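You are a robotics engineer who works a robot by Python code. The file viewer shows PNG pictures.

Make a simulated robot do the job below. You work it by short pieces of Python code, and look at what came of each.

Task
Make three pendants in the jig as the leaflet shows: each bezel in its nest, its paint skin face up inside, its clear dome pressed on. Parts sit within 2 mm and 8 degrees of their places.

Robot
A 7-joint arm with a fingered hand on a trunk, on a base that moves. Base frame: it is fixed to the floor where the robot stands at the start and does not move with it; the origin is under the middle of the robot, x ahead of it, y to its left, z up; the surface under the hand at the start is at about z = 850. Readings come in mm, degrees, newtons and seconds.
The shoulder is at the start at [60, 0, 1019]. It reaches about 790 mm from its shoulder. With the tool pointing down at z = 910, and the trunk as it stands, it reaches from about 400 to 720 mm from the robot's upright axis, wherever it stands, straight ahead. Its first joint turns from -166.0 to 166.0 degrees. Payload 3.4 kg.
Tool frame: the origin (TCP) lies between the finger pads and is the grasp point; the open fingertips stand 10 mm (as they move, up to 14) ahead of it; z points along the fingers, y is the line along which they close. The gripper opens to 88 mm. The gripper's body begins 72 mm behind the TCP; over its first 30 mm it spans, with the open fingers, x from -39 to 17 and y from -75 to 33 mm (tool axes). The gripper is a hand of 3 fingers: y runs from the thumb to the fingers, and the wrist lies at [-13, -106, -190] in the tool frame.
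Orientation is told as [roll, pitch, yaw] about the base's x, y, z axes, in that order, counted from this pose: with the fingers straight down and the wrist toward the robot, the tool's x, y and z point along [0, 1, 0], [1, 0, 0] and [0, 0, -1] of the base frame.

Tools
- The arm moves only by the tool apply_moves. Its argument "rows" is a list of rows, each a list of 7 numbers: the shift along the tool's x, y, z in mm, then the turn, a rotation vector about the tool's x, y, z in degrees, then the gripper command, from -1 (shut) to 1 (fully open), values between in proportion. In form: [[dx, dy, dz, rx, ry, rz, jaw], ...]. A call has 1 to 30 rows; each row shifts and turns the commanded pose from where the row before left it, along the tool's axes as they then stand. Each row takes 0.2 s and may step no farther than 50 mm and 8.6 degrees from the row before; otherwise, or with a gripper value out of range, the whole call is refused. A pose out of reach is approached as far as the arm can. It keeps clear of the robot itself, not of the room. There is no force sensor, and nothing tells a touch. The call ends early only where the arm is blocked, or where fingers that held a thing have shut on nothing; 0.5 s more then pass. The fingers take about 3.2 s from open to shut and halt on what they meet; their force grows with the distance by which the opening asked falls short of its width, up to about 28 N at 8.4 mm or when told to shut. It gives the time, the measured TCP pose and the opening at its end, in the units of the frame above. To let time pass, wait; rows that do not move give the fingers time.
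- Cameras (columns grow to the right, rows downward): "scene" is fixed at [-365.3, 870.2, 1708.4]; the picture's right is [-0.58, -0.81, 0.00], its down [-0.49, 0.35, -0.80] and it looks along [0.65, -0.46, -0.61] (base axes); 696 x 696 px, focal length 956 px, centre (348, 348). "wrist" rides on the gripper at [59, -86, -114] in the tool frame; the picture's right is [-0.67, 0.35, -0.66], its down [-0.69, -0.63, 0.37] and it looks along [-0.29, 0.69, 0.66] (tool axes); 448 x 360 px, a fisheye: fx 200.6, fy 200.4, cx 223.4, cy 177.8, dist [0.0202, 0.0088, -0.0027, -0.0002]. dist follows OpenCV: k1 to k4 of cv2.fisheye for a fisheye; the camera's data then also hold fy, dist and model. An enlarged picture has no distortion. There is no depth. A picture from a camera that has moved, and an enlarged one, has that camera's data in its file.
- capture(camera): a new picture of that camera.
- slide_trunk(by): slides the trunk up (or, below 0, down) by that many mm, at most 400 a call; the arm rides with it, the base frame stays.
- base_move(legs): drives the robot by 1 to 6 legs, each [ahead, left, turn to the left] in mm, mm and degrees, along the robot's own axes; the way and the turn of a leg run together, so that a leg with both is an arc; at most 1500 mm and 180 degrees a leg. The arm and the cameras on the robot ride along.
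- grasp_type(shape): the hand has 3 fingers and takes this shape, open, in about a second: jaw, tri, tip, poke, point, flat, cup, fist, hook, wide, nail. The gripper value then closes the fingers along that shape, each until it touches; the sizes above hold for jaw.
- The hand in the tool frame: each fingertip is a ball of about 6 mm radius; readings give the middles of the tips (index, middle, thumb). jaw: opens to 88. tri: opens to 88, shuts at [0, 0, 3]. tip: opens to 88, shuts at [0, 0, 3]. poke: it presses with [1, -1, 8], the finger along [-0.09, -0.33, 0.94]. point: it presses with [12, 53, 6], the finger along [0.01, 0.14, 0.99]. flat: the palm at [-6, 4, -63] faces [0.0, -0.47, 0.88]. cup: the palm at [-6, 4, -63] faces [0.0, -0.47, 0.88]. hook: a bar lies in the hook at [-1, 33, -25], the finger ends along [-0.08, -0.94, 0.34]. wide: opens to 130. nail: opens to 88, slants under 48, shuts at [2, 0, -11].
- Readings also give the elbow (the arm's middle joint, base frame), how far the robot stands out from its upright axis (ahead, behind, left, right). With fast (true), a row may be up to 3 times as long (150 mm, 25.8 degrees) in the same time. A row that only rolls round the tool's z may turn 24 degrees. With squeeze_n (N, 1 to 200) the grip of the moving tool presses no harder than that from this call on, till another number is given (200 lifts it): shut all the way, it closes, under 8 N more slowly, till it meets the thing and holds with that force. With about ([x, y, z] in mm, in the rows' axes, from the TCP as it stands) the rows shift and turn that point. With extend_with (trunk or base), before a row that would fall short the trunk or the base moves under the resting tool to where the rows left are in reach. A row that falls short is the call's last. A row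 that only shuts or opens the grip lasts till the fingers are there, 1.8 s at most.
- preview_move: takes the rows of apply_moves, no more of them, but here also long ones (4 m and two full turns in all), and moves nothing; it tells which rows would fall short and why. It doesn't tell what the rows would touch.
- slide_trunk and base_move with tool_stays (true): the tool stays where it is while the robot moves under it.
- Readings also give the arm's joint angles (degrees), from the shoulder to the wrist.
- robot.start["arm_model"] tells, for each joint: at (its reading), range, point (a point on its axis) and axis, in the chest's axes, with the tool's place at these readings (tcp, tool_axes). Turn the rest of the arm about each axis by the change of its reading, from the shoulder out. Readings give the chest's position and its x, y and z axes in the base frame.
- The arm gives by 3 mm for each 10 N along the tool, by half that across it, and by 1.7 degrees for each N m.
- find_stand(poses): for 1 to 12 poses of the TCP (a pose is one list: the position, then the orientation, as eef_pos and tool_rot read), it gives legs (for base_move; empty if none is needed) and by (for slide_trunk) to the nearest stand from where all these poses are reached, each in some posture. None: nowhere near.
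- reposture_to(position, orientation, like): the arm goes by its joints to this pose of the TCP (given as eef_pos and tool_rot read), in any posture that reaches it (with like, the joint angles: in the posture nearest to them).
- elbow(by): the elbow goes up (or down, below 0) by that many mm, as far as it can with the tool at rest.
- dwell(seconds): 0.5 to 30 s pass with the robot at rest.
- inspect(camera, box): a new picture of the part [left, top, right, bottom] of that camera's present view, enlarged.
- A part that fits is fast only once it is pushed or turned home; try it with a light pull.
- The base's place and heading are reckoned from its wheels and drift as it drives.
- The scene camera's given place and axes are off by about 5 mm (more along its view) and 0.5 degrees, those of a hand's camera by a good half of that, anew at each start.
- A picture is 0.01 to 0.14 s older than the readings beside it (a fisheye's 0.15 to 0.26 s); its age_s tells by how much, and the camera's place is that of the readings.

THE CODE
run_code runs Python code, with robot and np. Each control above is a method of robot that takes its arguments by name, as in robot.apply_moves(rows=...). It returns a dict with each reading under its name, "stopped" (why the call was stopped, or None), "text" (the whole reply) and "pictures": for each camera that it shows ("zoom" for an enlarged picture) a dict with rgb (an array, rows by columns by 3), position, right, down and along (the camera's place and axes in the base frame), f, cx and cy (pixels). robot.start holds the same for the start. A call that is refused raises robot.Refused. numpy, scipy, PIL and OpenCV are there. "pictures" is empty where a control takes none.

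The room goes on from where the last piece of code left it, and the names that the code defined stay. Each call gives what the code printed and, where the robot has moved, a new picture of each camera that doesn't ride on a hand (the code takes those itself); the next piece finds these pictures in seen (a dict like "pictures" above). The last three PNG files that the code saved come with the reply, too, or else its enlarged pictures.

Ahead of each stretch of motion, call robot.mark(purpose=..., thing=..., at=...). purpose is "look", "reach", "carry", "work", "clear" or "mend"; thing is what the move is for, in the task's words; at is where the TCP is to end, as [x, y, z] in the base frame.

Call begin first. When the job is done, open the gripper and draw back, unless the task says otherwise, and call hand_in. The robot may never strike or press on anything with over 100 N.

Request:
begin()

```text
The code runs in /workdir/runs/start0.
time: 0.0
eef_pos: [504.8, -67.8, 1137.4]
tool_rot: [0.0, 0.0, -0.1]
width: 87.5
shape: jaw
fingertips: [[5.0, 49.0, 2.1], [-9.3, 50.5, 3.0], [0.1, -49.9, 0.8]]
joint angles: [-5.3, 1.3, -19.2, 86.3, 10.4, 56.7, -16.7]
elbow: [100.1, -6.8, 1280.6]
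trunk travel left (down, up): [-492.0, 98.0]
robot x, y, heading: [-0.4, 0.2, 0.1]
stands out: [568.0, 245.0, 268.0, 236.0]
chest position: [-0.2, 1.1, 1018.6]
chest axes: [[1.0, 0.0, 0.0004], [0.0, 1.0, -0.0005], [-0.0004, 0.0005, 1.0]]
at 0 s; pictures: scene
```

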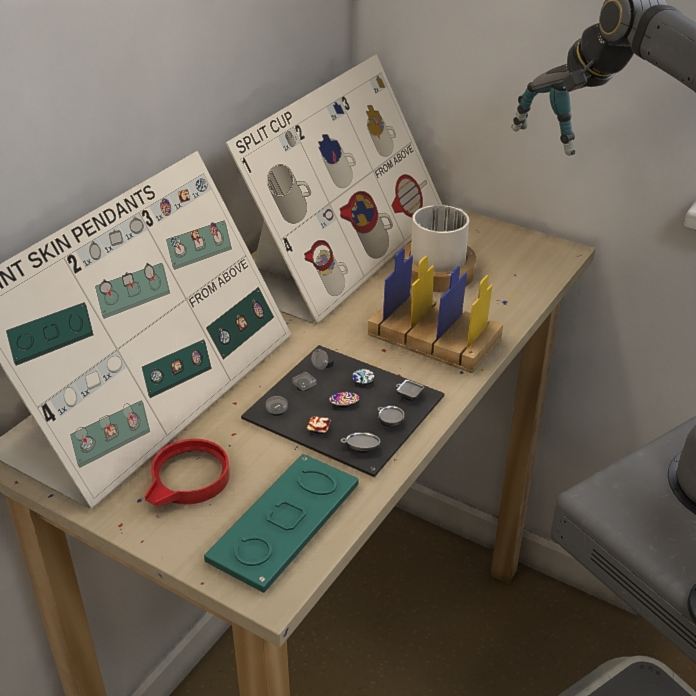

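```python
from PIL import Image
import cv2, json
print(robot.start.keys())
print(robot.start['arm_model'])
def zoom(cam, box, name):
    r = robot.inspect(camera=cam, box=box)
    p = r['pictures']['zoom']
    Image.fromarray(p['rgb']).save(name)
    return p
z1=zoom('scene',[0,150,300,450],'z1.png')
z2=zoom('scene',[235,315,455,495],'z2.png')
z3=zoom('scene',[195,435,370,600],'z3.png')
print({k:v for k,v in z1.items() if k!='rgb'}, z1['rgb'].shape)
```

```text
dict_keys(['stopped', 'text', 'time', 'eef_pos', 'tool_rot', 'width', 'shape', 'fingertips', 'joint angles', 'elbow', 'trunk travel left (down, up)', 'robot x, y, heading', 'stands out', 'chest position', 'chest axes', 'pictures', 'arm_model'])
{'at': [-5.27, 1.26, -19.23, 86.35, 10.4, 56.69, -16.74], 'range': [[-164.0, 164.0], [-84.0, 118.0], [-147.0, 147.0], [2.0, 147.0], [-164.0, 164.0], [-115.0, 115.0], [-172.0, 172.0]], 'point': [[60.3, -0.4, -153.2], [60.4, -0.5, 0.3], [62.1, -0.3, 78.4], [99.4, -8.3, 259.9], [194.5, -31.7, 298.4], [399.3, -82.5, 307.3], [441.4, -82.5, 251.4]], 'axis': [[-0.0004, 0.0005, -1.0], [-0.0918, 0.9958, 0.0005], [0.0223, 0.0016, 0.9998], [0.2412, 0.9705, -0.0069], [0.9697, -0.2407, 0.0425], [0.2301, 0.9576, 0.1736], [0.6015, 0.0003, -0.7989]], 'slides': [False, False, False, False, False, False, False], 'tcp': [505.1, -69.7, 117.5], 'tool_axes': [[0.0, 1.0, 0.0004], [1.0, 0.0, -0.0004], [-0.0004, 0.0004, -1.0]]}
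{'position': array([-365.3,  870.2, 1708.4]), 'right': array([-0.5832, -0.8123,  0.    ]), 'down': array([-0.4927,  0.3537, -0.795 ]), 'along': array([ 0.6458, -0.4637, -0.6065]), 'f': 2218.2, 'cx': 807.4, 'cy': 459.4, 'age_s': 0.063} (696, 696, 3)
at 0 s; pictures: z1.png, z2.png, z3.png
```

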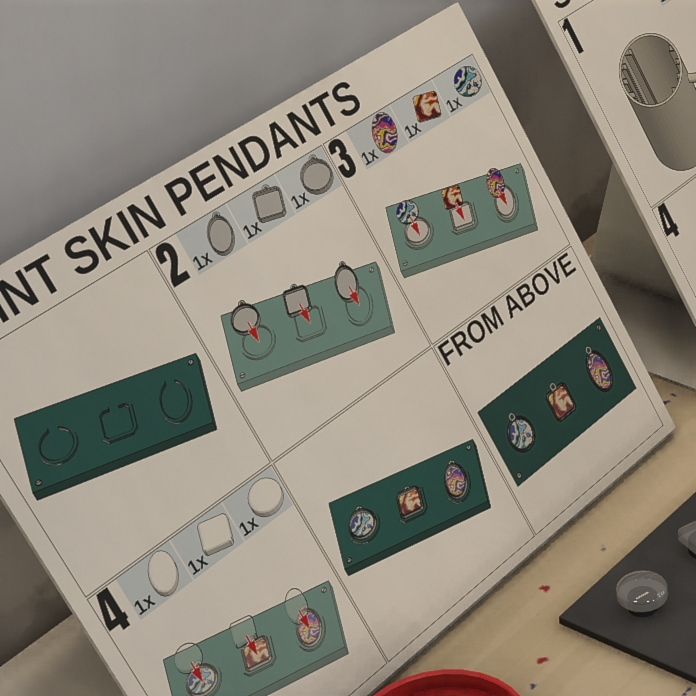

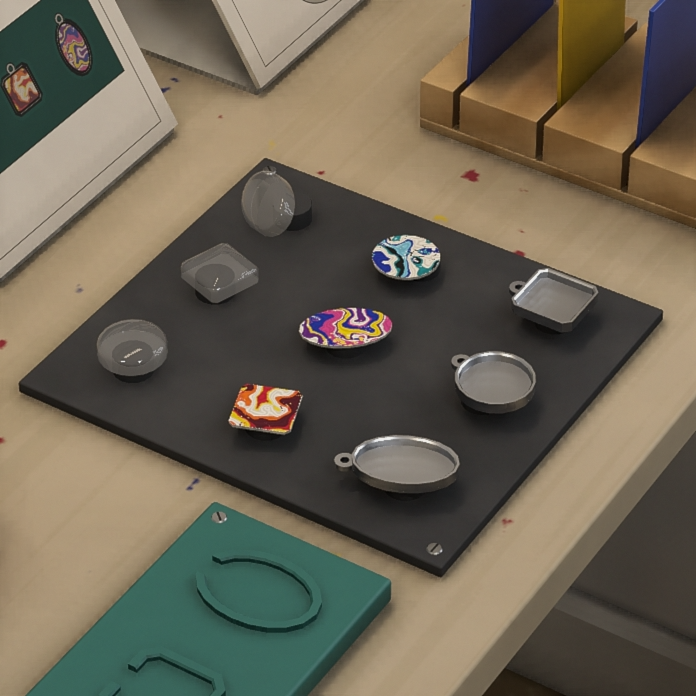

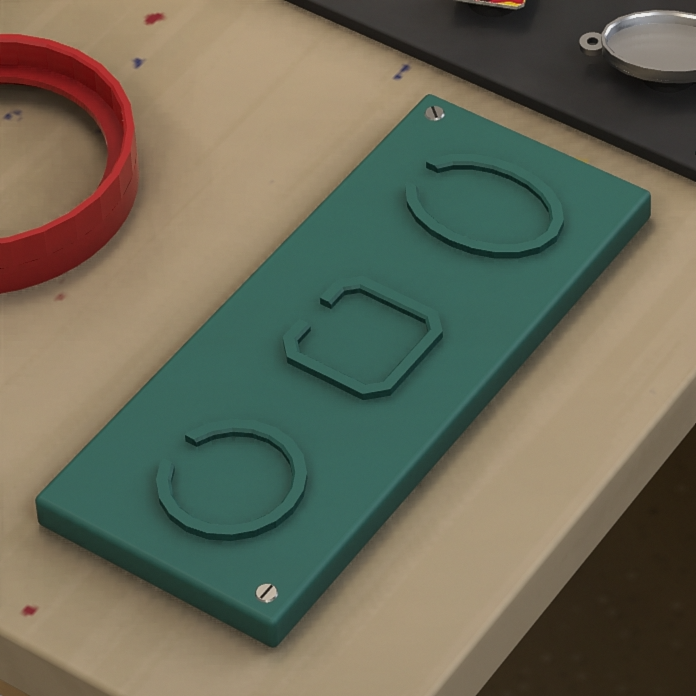

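```python
z1=zoom('scene',[255,335,345,425],'z1.png')
z2=zoom('scene',[295,355,385,445],'z2.png')
z3=zoom('scene',[335,370,430,465],'z3.png')
```

```text
at 0 s; pictures: z1.png, z2.png, z3.png
```

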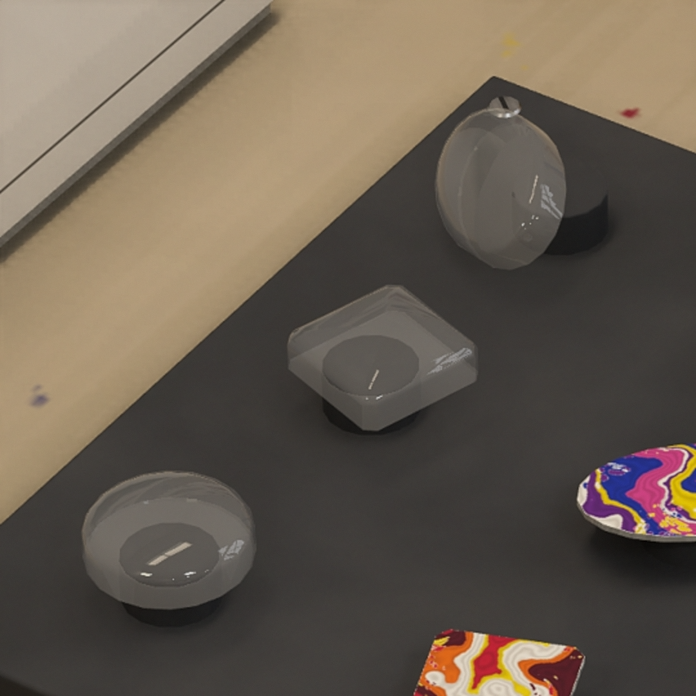

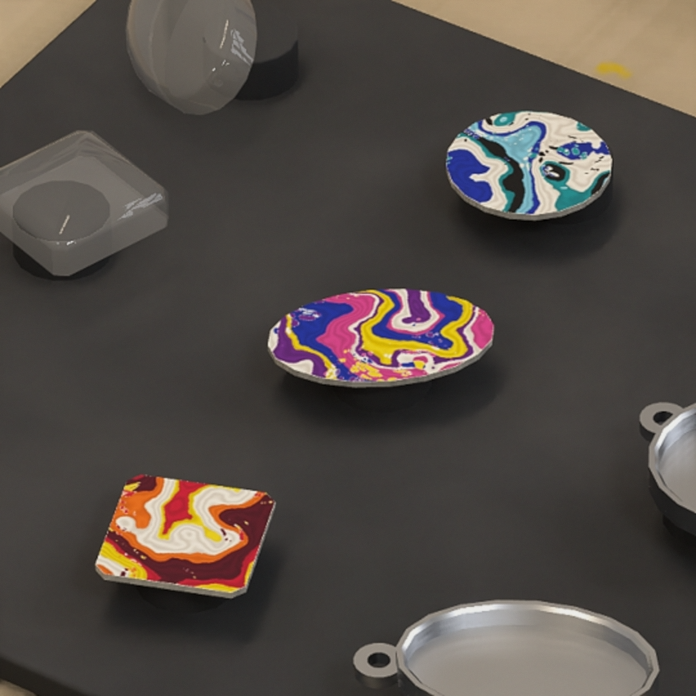

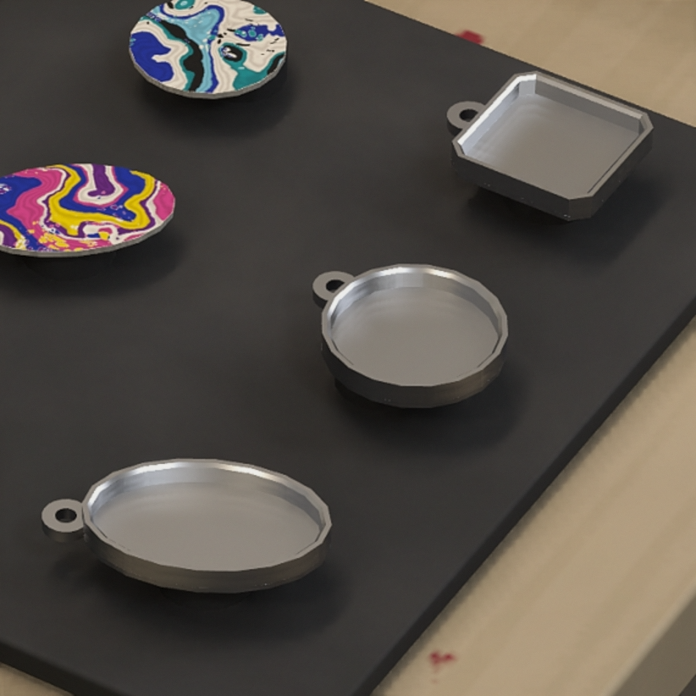

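```python
l1=zoom('scene',[185,255,295,365],'l1.png')
l2=zoom('scene',[135,165,245,275],'l2.png')
w=robot.capture(camera='wrist')['pictures']['wrist']
Image.fromarray(w['rgb']).resize((896,720)).save('w.png')
print({k:v for k,v in w.items() if k!='rgb'})
```

```text
{'position': array([ 419. ,   -9.3, 1250.3]), 'right': array([ 0.3483, -0.6703,  0.6553]), 'down': array([-0.6296, -0.6851, -0.3662]), 'along': array([ 0.6944, -0.2851, -0.6607]), 'f': 200.6, 'cx': 223.4, 'cy': 177.8, 'fy': 200.4, 'dist': array([ 0.0202,  0.0088, -0.0027, -0.0002]), 'model': 'fisheye', 'age_s': 0.216}
at 0 s; pictures: l1.png, l2.png, w.png
```

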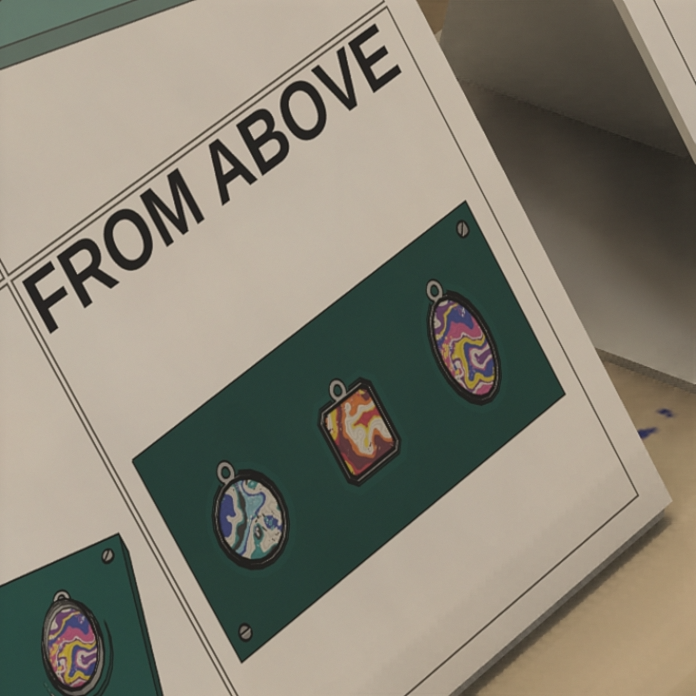

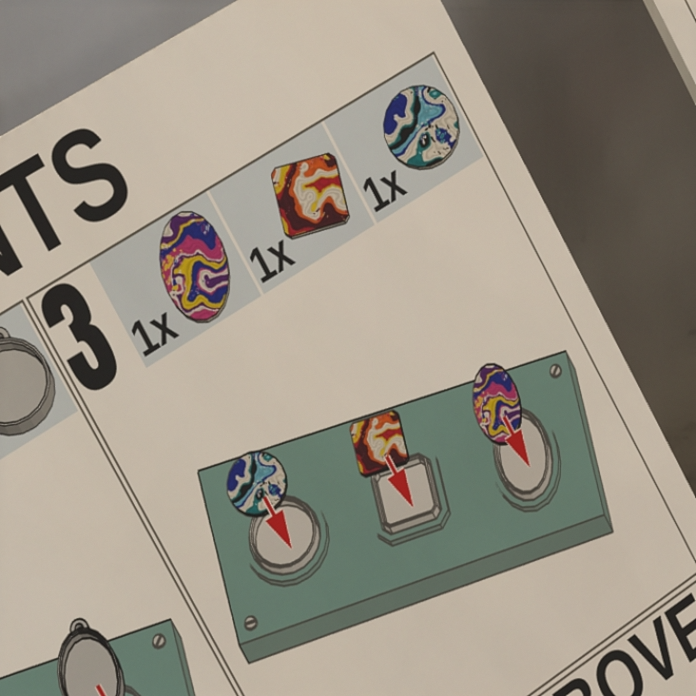

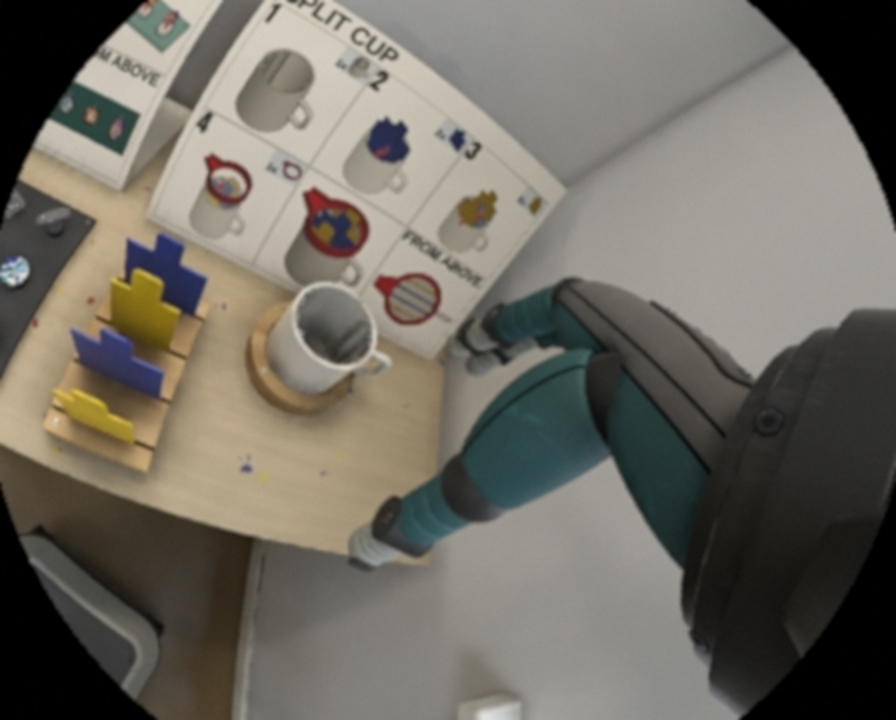

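```python
from scipy.spatial.transform import Rotation as Rot
from scipy.optimize import least_squares
def camR(p): return np.array([p['right'],p['down'],p['along']],float)
def ray(p,uv):
    uv=np.atleast_2d(np.array(uv,float))
    if p.get('model')=='fisheye':
        K=np.array([[p['f'],0,p['cx']],[0,p['fy'],p['cy']],[0,0,1]])
        n=cv2.fisheye.undistortPoints(uv.reshape(-1,1,2),K,np.array(p['dist'],float)).reshape(-1,2)
    else:
        n=np.c_[(uv[:,0]-p['cx'])/p['f'],(uv[:,1]-p['cy'])/p.get('fy',p['f'])]
    d=np.c_[n,np.ones(len(n))]@camR(p)
    return d/np.linalg.norm(d,axis=1,keepdims=True)
def onz(p,uv,z):
    d=ray(p,uv); o=np.array(p['position'],float)
    return o+d*((z-o[2])/d[:,2])[:,None]
def proj(p,X):
    X=np.atleast_2d(np.array(X,float))
    c=(X-np.array(p['position']))@camR(p).T
    if p.get('model')=='fisheye':
        r=np.hypot(c[:,0],c[:,1]); th=np.arctan2(r,c[:,2]); k=p['dist']
        td=th*(1+k[0]*th**2+k[1]*th**4+k[2]*th**6+k[3]*th**8)
        s=td/np.maximum(r,1e-9)
        return np.c_[p['f']*c[:,0]*s+p['cx'],p['fy']*c[:,1]*s+p['cy']]
    return np.c_[p['f']*c[:,0]/c[:,2]+p['cx'],p.get('fy',p['f'])*c[:,1]/c[:,2]+p['cy']]
def tri(ps,uvs):
    A=np.zeros((3,3));b=np.zeros(3)
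    for p,uv in zip(ps,uvs):
        d=ray(p,uv)[0]; M=np.eye(3)-np.outer(d,d); A+=M; b+=M@np.array(p['position'])
    X=np.linalg.solve(A,b)
    e=[np.linalg.norm(np.cross(X-np.array(p['position']),ray(p,uv)[0])) for p,uv in zip(ps,uvs)]
    return X,e
def ortho(p,cx,cy,z,half,s):
    # picture: up = +x, left = +y
    n=int(2*half*s)
    u,v=np.meshgrid(np.arange(n),np.arange(n))
    X=np.stack([cx+half-v/s,cy+half-u/s,np.full(u.shape,z,float)],-1).reshape(-1,3)
    m=proj(p,X).reshape(n,n,2).astype(np.float32)
    return cv2.remap(p['rgb'],m[...,0],m[...,1],cv2.INTER_CUBIC)
S0=robot.start['pictures']['scene']
print({k:v for k,v in S0.items() if k!='rgb'})
wz=zoom('wrist',[0,85,70,155],'wz.png')
print({k:v for k,v in wz.items() if k!='rgb'},wz['rgb'].shape)
sz=zoom('scene',[300,335,345,380],'sz.png')
Image.fromarray(ortho(S0,550,200,850,400,1.2)).save('o.png')
```

```text
{'position': array([-365.3,  870.2, 1708.4]), 'right': array([-0.5832, -0.8123,  0.    ]), 'down': array([-0.4927,  0.3537, -0.795 ]), 'along': array([ 0.6458, -0.4637, -0.6065]), 'f': 956.1, 'cx': 348.0, 'cy': 348.0, 'age_s': 0.063}
{'position': array([ 419. ,   -9.3, 1250.3]), 'right': array([ 0.3483, -0.6703,  0.6553]), 'down': array([-0.6296, -0.6851, -0.3662]), 'along': array([ 0.6944, -0.2851, -0.6607]), 'f': 223.5, 'cx': 479.3, 'cy': 479.3, 'age_s': 0.216} (448, 448, 3)
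at 0 s; pictures: wz.png, sz.png, o.png
```

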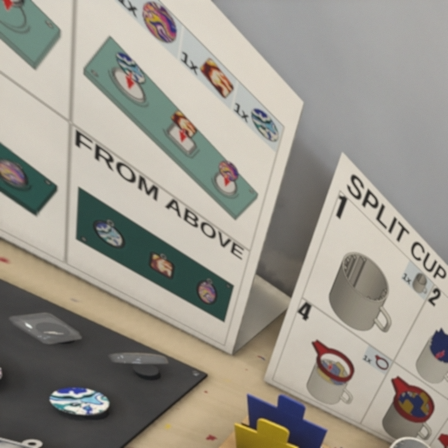

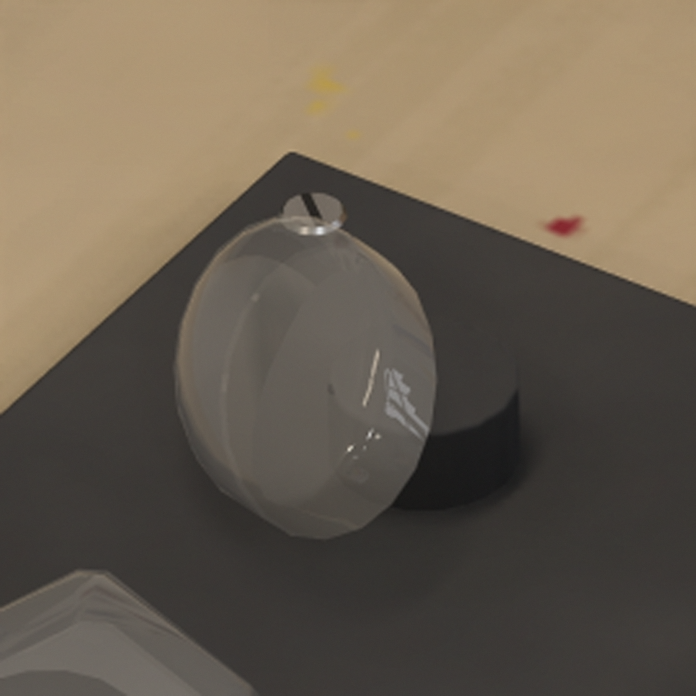

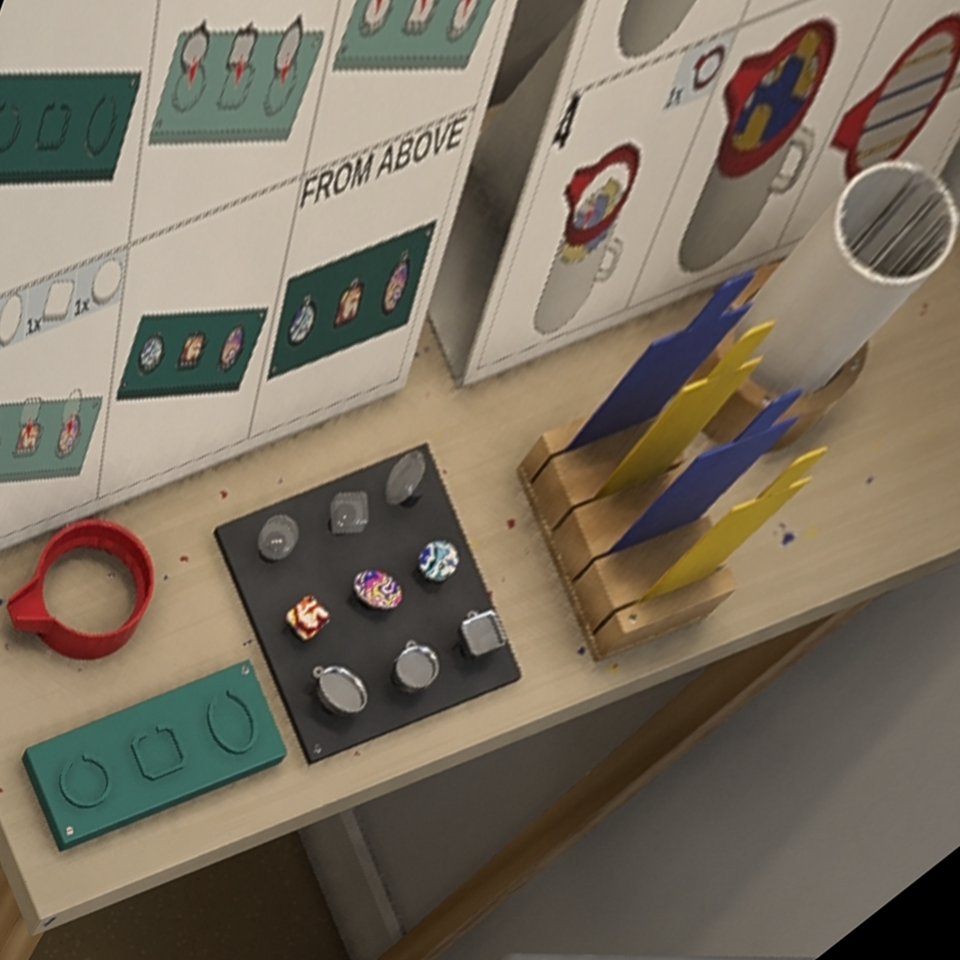

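```python
def wz_at(X,half,name=None,w=None,up=2):
    if w is None: w=robot.capture(camera='wrist')['pictures']['wrist']
    uv=proj(w,X)[0]; d=np.linalg.norm(np.array(X)-w['position'])
    h=max(half/d*w['f'],4)
    box=[int(max(0,np.floor(uv[0]-h))),int(max(0,np.floor(uv[1]-h))),int(min(448,np.ceil(uv[0]+h))),int(min(360,np.ceil(uv[1]+h)))]
    p=robot.inspect(camera='wrist',box=box)['pictures']['zoom']
    if name:
        im=Image.fromarray(p['rgb']); im.resize((im.width*up,im.height*up),Image.BICUBIC).save(name)
    return p
def sz_at(X,half,name=None):
    uv=proj(S0,X)[0]; d=np.linalg.norm(np.array(X)-S0['position'])
    h=half/d*S0['f']
    box=[int(uv[0]-h),int(uv[1]-h)]; n=int(2*h)+1; box+= [box[0]+n,box[1]+n]
    p=robot.inspect(camera='scene',box=box)['pictures']['zoom']
    if name: Image.fromarray(p['rgb']).save(name)
    return p
X=onz(wz,[140,365],860)[0];print(X)
a0=wz_at(X,40,'a.png'); print(a0['f'],a0['rgb'].shape)
b0=zoom('scene',[500,85,590,175],'b.png')
c0=wz_at([455,-68,1137],20,'c.png')
```

```text
[548.62321166 278.55454417 860.        ]
727.7 (448, 448, 3)
at 0 s; pictures: a.png, b.png, c.png
```

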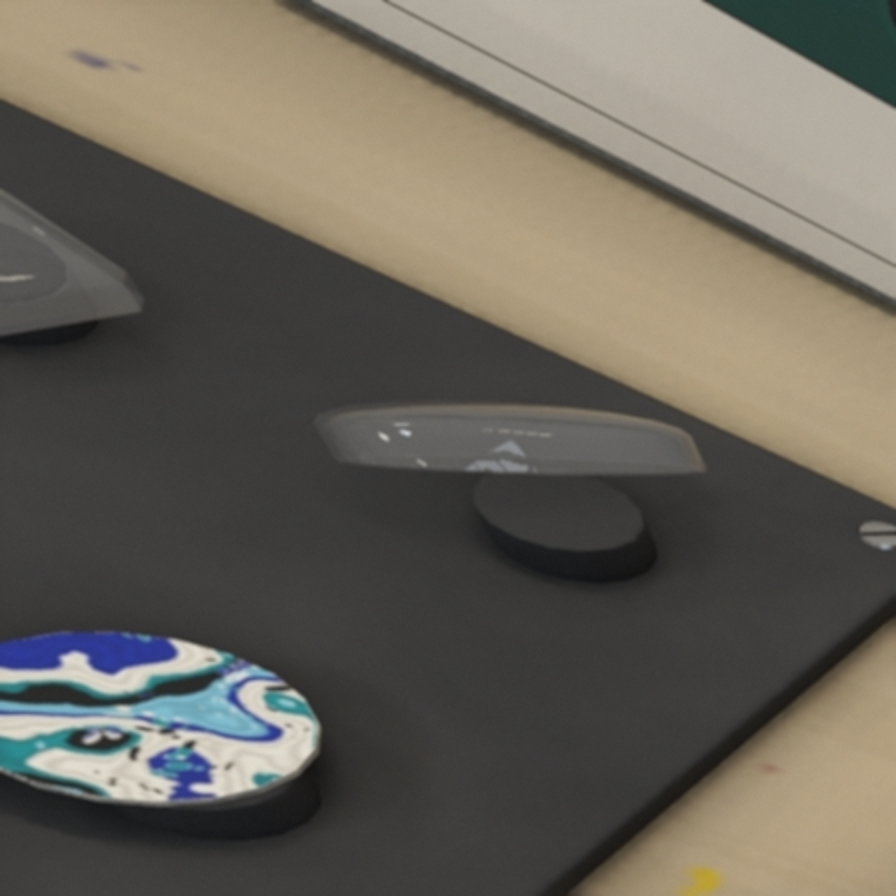

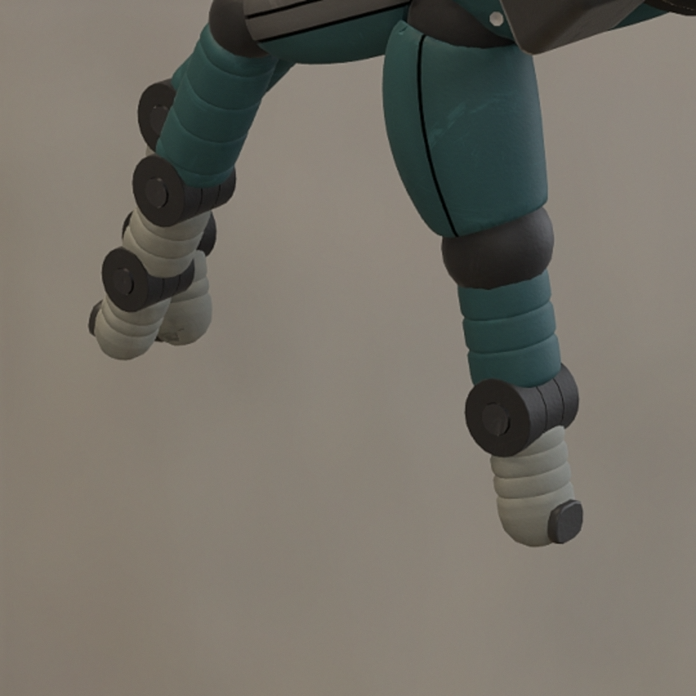

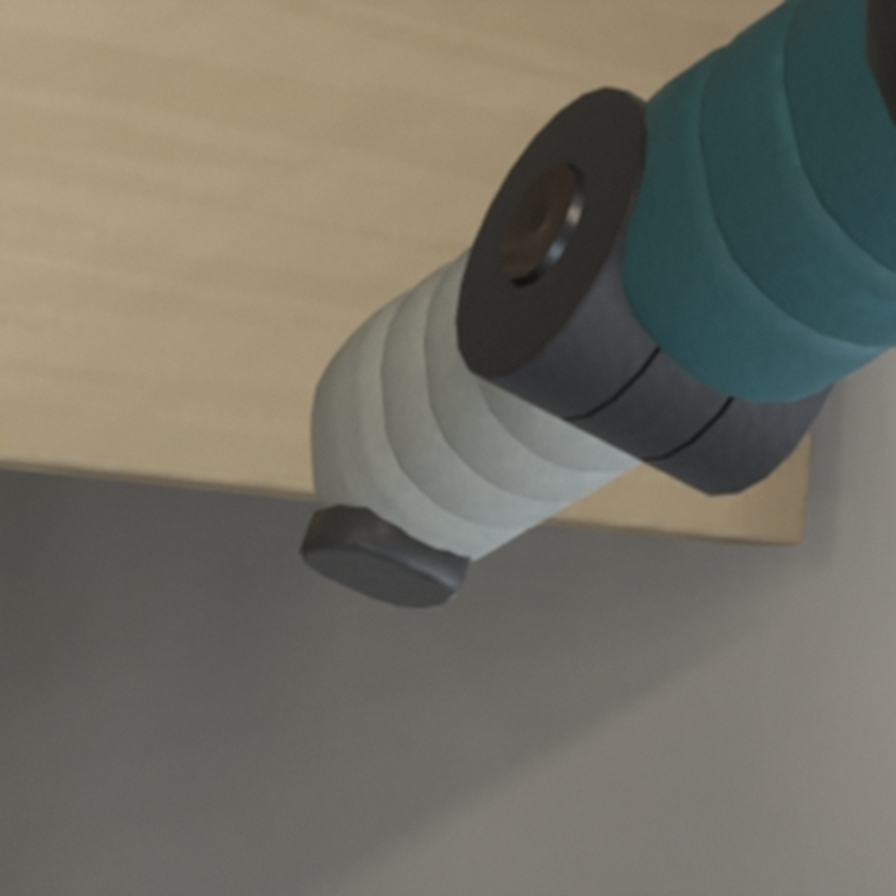

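```python
s1=zoom('scene',[355,235,515,395],'a.png')
w1=robot.inspect(camera='wrist',box=[20,105,140,245])['pictures']['zoom']
Image.fromarray(w1['rgb']).resize((896,896),Image.BICUBIC).save('b.png')
print(w1['rgb'].shape,w1['f'])
```

```text
(448, 448, 3) 376.8
at 0 s; pictures: a.png, b.png
```

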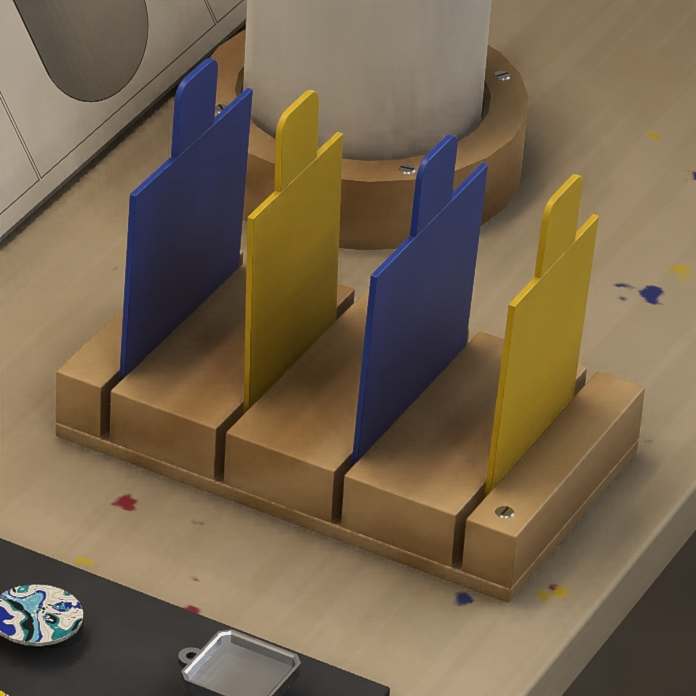

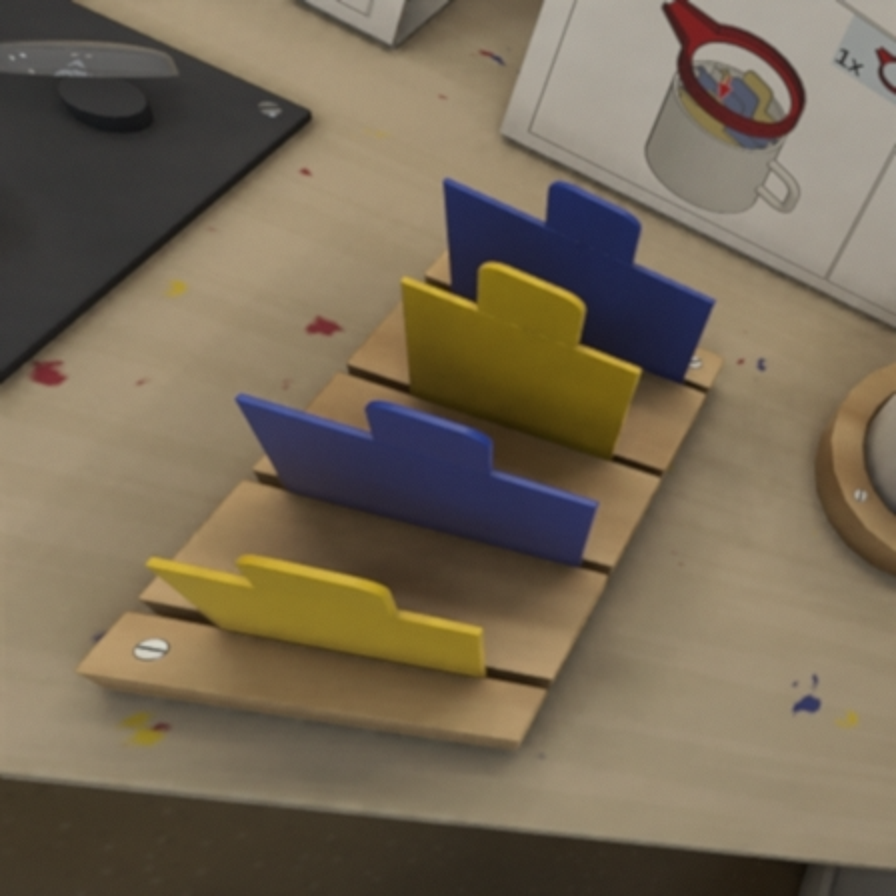

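```python
pairs={'rackscrew':([505,512],[151,650]),'redspot':([125,502],[322,326]),'yellowspot':([83,561],[177,288]),'bluespot':([651,294],[807,704]),'ysp2':([682,271],[849,719]),
'y1corner':([511,306],[150,562]),'y1far':([596,215],[482,630]),'b1corner':([374,276],[238,397]),'b1far':([485,165],[596,502]),'y2corner':([251,218],[403,280]),'y2far':([340,133],[640,369]),'b2corner':([133,195],[446,180]),'b2far':([250,89],[713,300]),
'y1tab':([563,187],[312,570]),'b1tab':([437,148],[432,414]),'y2tab':([298,102],[533,280]),'b2tab':([196,70],[596,199]),'redsm':([554,587],[161,727])}
for k,(a,b) in pairs.items():
    X,e=tri([s1,w1],[a,np.array(b)/2]); print(k,X.round(1),np.round(e,1))
# thumb tip in scene
print('thumb', proj(b0,[504.8-49.9,-67.8+0.1,1137.4-0.8]), 'index',proj(b0,[504.8+49,-67.8+5,1137.4-2.1]),'middle',proj(b0,[504.8+50.5,-67.8-9.3,1137.4-3]), b0['f'])
print(proj(c0,[504.8-49.9,-67.8+0.1,1137.4-0.8])*2,c0['f'])
```

```text
rackscrew [421.6  98.1 872.6] [9.1 9.1]
redspot [525.9 173.8 848.1] [8.7 8.7]
yellowspot [508.5 204.6 847.5] [8.5 8.5]
bluespot [518.9 -60.9 841. ] [10.2 10.2]
ysp2 [524.4 -81.3 839.9] [10.5 10.5]
y1corner [433.2  92.9 947.3] [9.1 9.1]
y1far [457.6  34.8 946.6] [9.9 9.9]
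b1corner [470.9 117.9 949.3] [9.1 9.1]
b1far [501.6  44.8 948.7] [10.3 10.3]
y2corner [519.9 128.7 950.6] [8.9 8.9]
y2far [543.7  71.9 951. ] [9.9 9.9]
b2corner [552.8 151.7 951.5] [8.6 8.6]
b2far [581.7  79.5 952.7] [9.4 9.4]
y1tab [444.8  63.9 975.9] [9.6 9.6]
b1tab [486.3  81.2 977.4] [10. 10.]
y2tab [531.9 100.7 979.9] [9.2 9.2]
b2tab [566.3 115.3 980.5] [8.6 8.6]
redsm [408.   85.9 843.6] [9.3 9.3]
thumb [[423.0481658  448.03103796]] index [[ 18.59115595 272.67249198]] middle [[ 69.02339827 255.86518823]] 7394.0
[[473.07946997 394.81543907]] 1094.4
at 0 s; pictures: none, as the robot has not moved
```

```python
CAL={'scene':np.zeros(6),'wrist':np.zeros(6)}
POSEC={}
def kind(p): return 'scene' if abs(p['position'][0]+365.3)<0.01 and abs(p['position'][1]-870.2)<0.01 else 'wrist'
def orthoR(R):
    u,_,vt=np.linalg.svd(R); return u@vt
def fix(p,cal=None,pc=None):
    if p.get('fixed'): return p
    c=(cal or CAL)[kind(p)].copy()
    pc=POSEC if pc is None else pc
    if p.get('pid') in pc: c=c+pc[p['pid']]
    R=orthoR(camR(p)); q=dict(p)
    q['position']=np.array(p['position'])+R.T@c[:3]
    R2=Rot.from_rotvec(np.radians(c[3:])).as_matrix()@R
    q['right'],q['down'],q['along']=R2; q['fixed']=True
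    return q
R0=np.array([[0,1,0],[1,0,0],[0,0,-1.]]).T
def toolR(rpy): return Rot.from_euler('xyz',rpy,degrees=True).as_matrix()@R0
def tipsW(r): return np.array(r['eef_pos'])+np.array(r['fingertips'])@toolR(r['tool_rot']).T
st=robot.start
def draw(p,curves,name,up=2,col=(0,255,0),closed=True):
    im=cv2.resize(p['rgb'],None,fx=up,fy=up,interpolation=cv2.INTER_CUBIC).copy()
    q=fix(p)
    for c in curves:
        uv=(proj(q,c)+0.5)*up-0.5
        if len(uv)==1: cv2.circle(im,tuple((uv[0]*16).astype(int)),32,(255,0,0),-1,cv2.LINE_AA,4)
        else: cv2.polylines(im,[(uv*16).astype(np.int32)],closed,col,1,cv2.LINE_AA,4)
    if name: Image.fromarray(im).save(name)
    return im
def ball(p,X,r=6):
    q=fix(p); d=X-q['position']; d/=np.linalg.norm(d); a=np.cross(d,[0,0,1]);a/=np.linalg.norm(a);b=np.cross(d,a)
    t=np.linspace(0,2*np.pi,48)[:,None]; return X+r*(np.cos(t)*a+np.sin(t)*b)
T0=tipsW(st)
c1=wz_at((T0[0]+T0[1])/2,22,'a.png')
b1=zoom('scene',[505,108,535,138],'b.png')
b2=zoom('scene',[555,132,585,162],'c.png')
print(proj(c1,T0)*2,c1['f'])
```

```text
[[ 361.02903997  368.79739501]
 [ 523.78606409  533.42313565]
 [-431.2844906  2167.91876065]] 1671.2
at 0 s; pictures: a.png, b.png, c.png
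```

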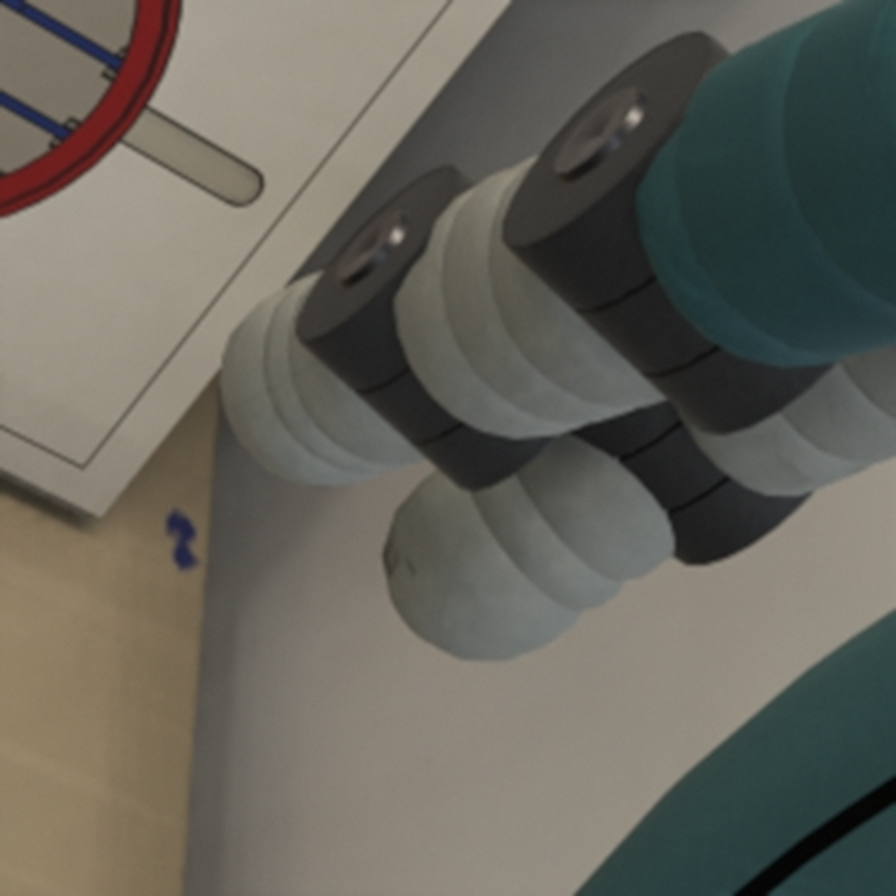

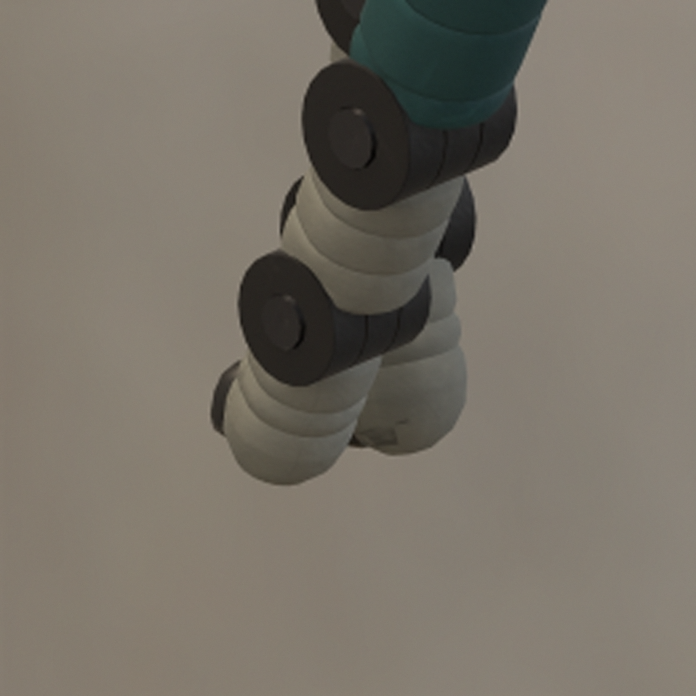

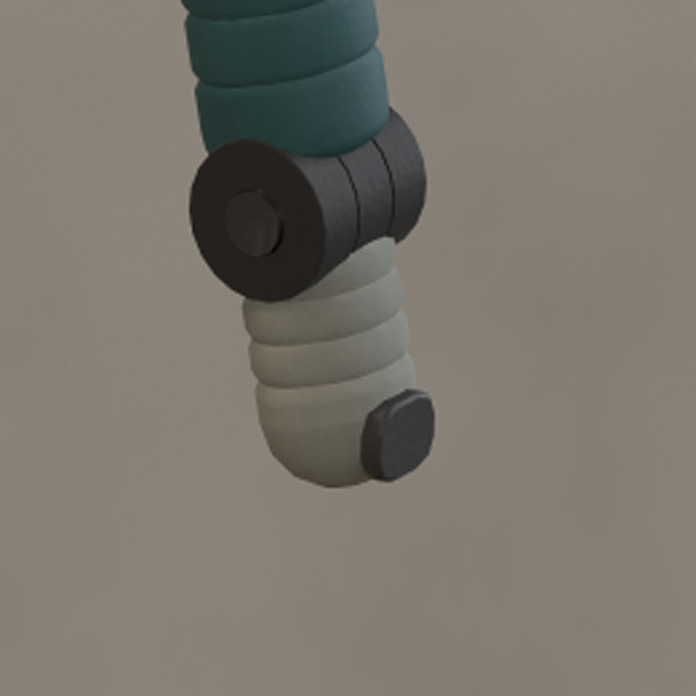

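```python
OBS=[]; KNOWN={}
def h2(uv,up=2): return (np.array(uv,float)+0.5)/up-0.5
for p in (c0,c1,w1,a0,wz): p['pid']=0
for k,(a,b) in pairs.items():
    if 'tab' in k: continue
    OBS.append((s1,np.array(a,float),k,1.2)); OBS.append((w1,h2(b),k,0.8))
KNOWN.update({'i0':T0[0],'m0':T0[1],'t0':T0[2]})
c0n=dict(c0);c0n.pop('pid');c1n=dict(c1);c1n.pop('pid')
OBS+= [(c1n,h2([325,385]),'i0',3),(c1n,h2([490,556]),'m0',3),(c0n,h2([422,432]),'t0',4),(b1,np.array([286,424.]),'i0',7),(b1,np.array([403,392.]),'m0',7),(b2,np.array([335,412.]),'t0',7)]
PTS={}
FLAT={'table':['redspot','yellowspot','bluespot','ysp2','redsm']}
def BA(verbose=True,ps=0.4,rs=0.08):
    names=sorted({o[2] for o in OBS if o[2] not in KNOWN})
    pids=sorted({o[0]['pid'] for o in OBS if 'pid' in o[0]})
    for n in names:
        if n not in PTS:
            oo=[o for o in OBS if o[2]==n]
            PTS[n]=tri([fix(o[0]) for o in oo],[o[1] for o in oo])[0] if len(oo)>1 else onz(fix(oo[0][0]),oo[0][1],850)[0]
    x0=np.r_[CAL['scene'],CAL['wrist'],np.concatenate([POSEC.get(i,np.zeros(6)) for i in pids]),np.concatenate([PTS[n] for n in names])]
    groups={}
    for o in OBS: groups.setdefault(id(o[0]),[]).append(o)
    def un(x):
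        cal={'scene':x[:6],'wrist':x[6:12]}; pc={i:x[12+6*j:18+6*j] for j,i in enumerate(pids)}
        o=12+6*len(pids); P={n:x[o+3*j:o+3*j+3] for j,n in enumerate(names)}; return cal,pc,P
    def res(x,det=False):
        cal,pc,P=un(x); A={**P,**KNOWN}; r=[];D=[]
        for g in groups.values():
            q=fix(g[0][0],cal,pc); e=proj(q,[A[o[2]] for o in g])-np.array([o[1] for o in g])
            e=e/np.array([o[3] for o in g])[:,None]; r.append(e.ravel())
            if det: D+=[(o[2],kind(o[0]),o[0].get('pid'),ee.round(1)) for o,ee in zip(g,e)]
        if det: return D
        r.append(cal['scene']/[5,5,8,.5,.5,.5]); r.append(cal['wrist']/[3,3,4,.3,.3,.3])
        for i in pids: r.append(pc[i]/[ps,ps,ps,rs,rs,rs])
        for f in FLAT.values():
            z=np.array([A[n][2] for n in f if n in A]); r.append((z-z.mean())/0.1)
        return np.concatenate(r)
    s=least_squares(res,x0,loss='soft_l1',f_scale=2.0,x_scale='jac')
    cal,pc,P=un(s.x); CAL.update(cal); POSEC.update(pc); PTS.update(P)
    if verbose:
        print('cost',round(s.cost,1),'n',len(s.fun),{k:v.round(2) for k,v in cal.items()})
        print({k:v.round(2) for k,v in pc.items()})
        print([d for d in res(s.x,True) if np.abs(d[3]).max()>2.2])
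    return s
s=BA()
for k in PTS: print(k,PTS[k].round(1))
for k,(a,b) in pairs.items():
    if 'tab' in k: print(k,tri([fix(s1),fix(w1)],[a,h2(b)]))
```

```text
cost 6.0 n 91 {'scene': array([-1.77, -1.39,  4.93, -0.36,  0.62,  0.5 ]), 'wrist': array([ 2.5 , -0.87,  1.7 , -0.06,  0.11, -0.11])}
{0: array([ 0.08,  0.07, -0.06,  0.01, -0.  , -0.01])}
[]
b1corner [481.  122.4 952.8]
b1far [512.1  49.2 952.6]
b2corner [564.6 157.3 952.4]
b2far [595.   84.3 952.9]
bluespot [527.7 -53.9 850.9]
rackscrew [431.3 102.1 879. ]
redsm [417.7  89.8 850.9]
redspot [536.2 178.8 850.9]
y1corner [443.   96.9 952.4]
y1far [467.4  39.3 952.7]
y2corner [530.9 133.8 952.6]
y2far [555.5  76.6 952.7]
yellowspot [518.4 209.5 850.9]
ysp2 [532.6 -73.6 850.9]
y1tab (array([454.71831154,  68.01639824, 980.90366114]), [np.float64(0.12288481435671912), np.float64(0.12288481435681067)])
b1tab (array([496.87983868,  85.69584084, 980.48947539]), [np.float64(0.5410508240022217), np.float64(0.5410508240023263)])
y2tab (array([543.65289295, 105.73084632, 981.08776034]), [np.float64(0.02394403116608033), np.float64(0.023944031166144183)])
b2tab (array([579.22401034, 120.70770612, 980.62513643]), [np.float64(0.3748749895396218), np.float64(0.37487498953942205)])
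at 0 s; pictures: none, as the robot has not moved
```

```python
def orthog(p,cx,cy,z,half,s,name=None,grid=10):
    im=ortho(fix(p),cx,cy,z,half,s).copy()
    ov=im.copy()
    if grid:
        for g in np.arange(np.ceil((cx-half)/grid)*grid,cx+half,grid):
            v=int(round((cx+half-g)*s)); cv2.line(ov,(0,v),(im.shape[1],v),(0,255,255),1); cv2.putText(im,str(int(g)),(2,v-2),0,0.4,(255,255,0),1);cv2.putText(ov,str(int(g)),(2,v-2),0,0.4,(255,255,0),1)
        for g in np.arange(np.ceil((cy-half)/grid)*grid,cy+half,grid):
            u=int(round((cy+half-g)*s)); cv2.line(ov,(u,0),(u,im.shape[0]),(0,255,255),1); cv2.putText(im,str(int(g)),(u+2,12),0,0.4,(255,255,0),1);cv2.putText(ov,str(int(g)),(u+2,12),0,0.4,(255,255,0),1)
        im=cv2.addWeighted(im,0.75,ov,0.25,0)
    if name: Image.fromarray(im).save(name)
    return im
sm=zoom('scene',[255,325,435,475],'t.png'); sj=zoom('scene',[200,440,365,595],'t.png')
print(sm['rgb'].shape)
orthog(sm,465,295,865,110,4.5,'a.png',20); orthog(sj,335,475,863,120,4.2,'b.png',20)
sc=zoom('scene',[235,545,290,600],'c.png')
```

```text
(696, 696, 3)
at 0 s; pictures: a.png, b.png, c.png
```

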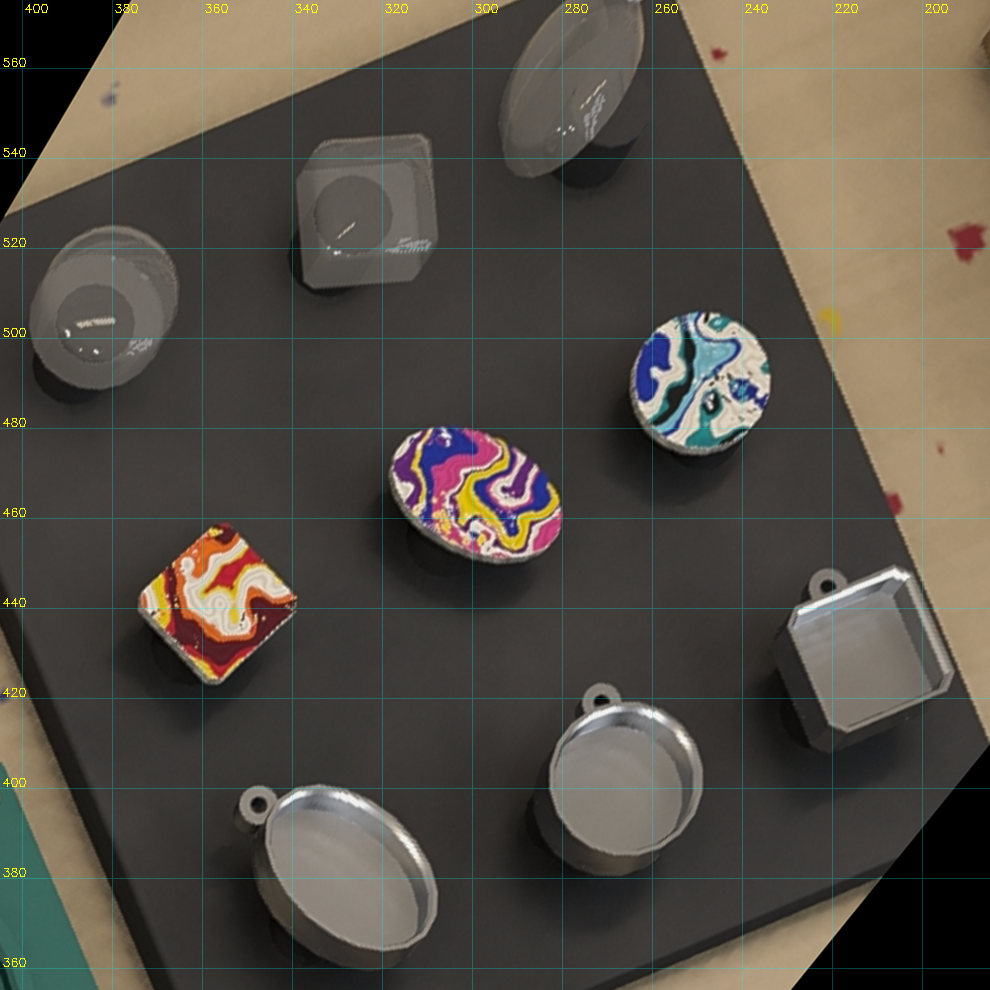

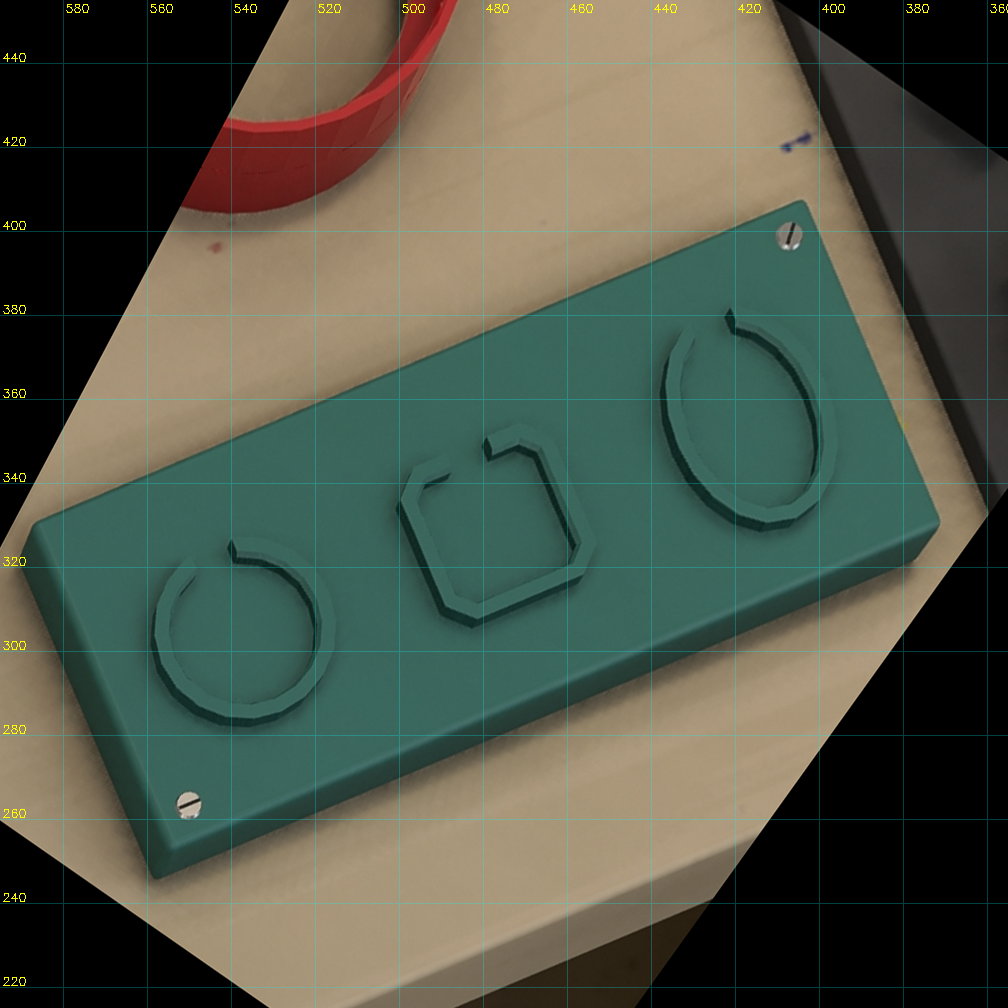

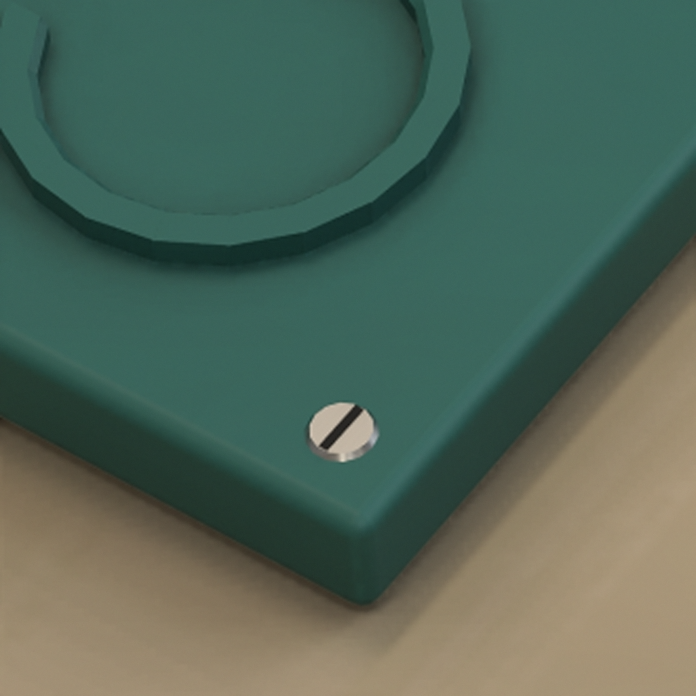

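```python
h=zoom('scene',[490,0,670,180],'t.png')
Rt=toolR(st['tool_rot']);P0=np.array(st['eef_pos'])
draw(h,[[P0+Rt@np.array([59,-86,-114])],[P0+Rt@np.array([-13,-106,-190])],[P0]],'a.png',up=1)
AM=st['arm_model']
def fk(q,r=None,all=False):
    r=r or st
    R=np.eye(3);t=np.zeros(3);pts=[]
    for i in range(7):
        a=np.array(AM['axis'][i]);p=np.array(AM['point'][i])
        pts.append(R@p+t)
        Ri=Rot.from_rotvec(a/np.linalg.norm(a)*np.radians(q[i]-AM['at'][i])).as_matrix()
        t=R@(p-Ri@p)+t; R=R@Ri
    C=np.array(r['chest axes']).T;c=np.array(r['chest position'])
    P=C@(R@np.array(AM['tcp'])+t)+c; Rr=C@R@np.array(AM['tool_axes']).T
    return (P,Rr,np.array(pts)@C.T+c) if all else (P,Rr)
def yawR(y,roll=0,pitch=0): return toolR([roll,pitch,y])
def rows_from(P,R,path):
    rows=[]
    for (P2,R2,j) in path:
        d=R.T@(np.array(P2)-P); rv=Rot.from_matrix(R.T@R2).as_rotvec(degrees=True)
        rows.append([*map(float,d),*map(float,rv),float(j)]); P=np.array(P2,float);R=R2
    return rows
for poses in ([[384,325,868,0,0,143],[355,417,868,0,0,113],[430,212,868,0,0,114],[305,537,868,0,0,113],[466,299,868,0,0,152],[441,356,868,0,0,136]],):
    print(robot.find_stand(poses=poses)['text'])
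path=[([384,325,950],yawR(143),0),([384,325,868],yawR(143),0),([355,417,868],yawR(113),0),([430,212,868],yawR(114),0),([305,537,868],yawR(113),0),([466,299,868],yawR(152),0)]
print(robot.preview_move(rows=rows_from(P0,Rt,path))['text'])
```

```text
legs: [[75.0, 75.0, 0.0]]
by: 0.0
every row is in reach
fingertips at the last pose, as now bent (base frame): [[420.0, 316.0, 865.0], [425.0, 329.0, 864.0], [509.0, 274.0, 866.0]]
at 0 s; pictures: scene, t.png, a.png
```

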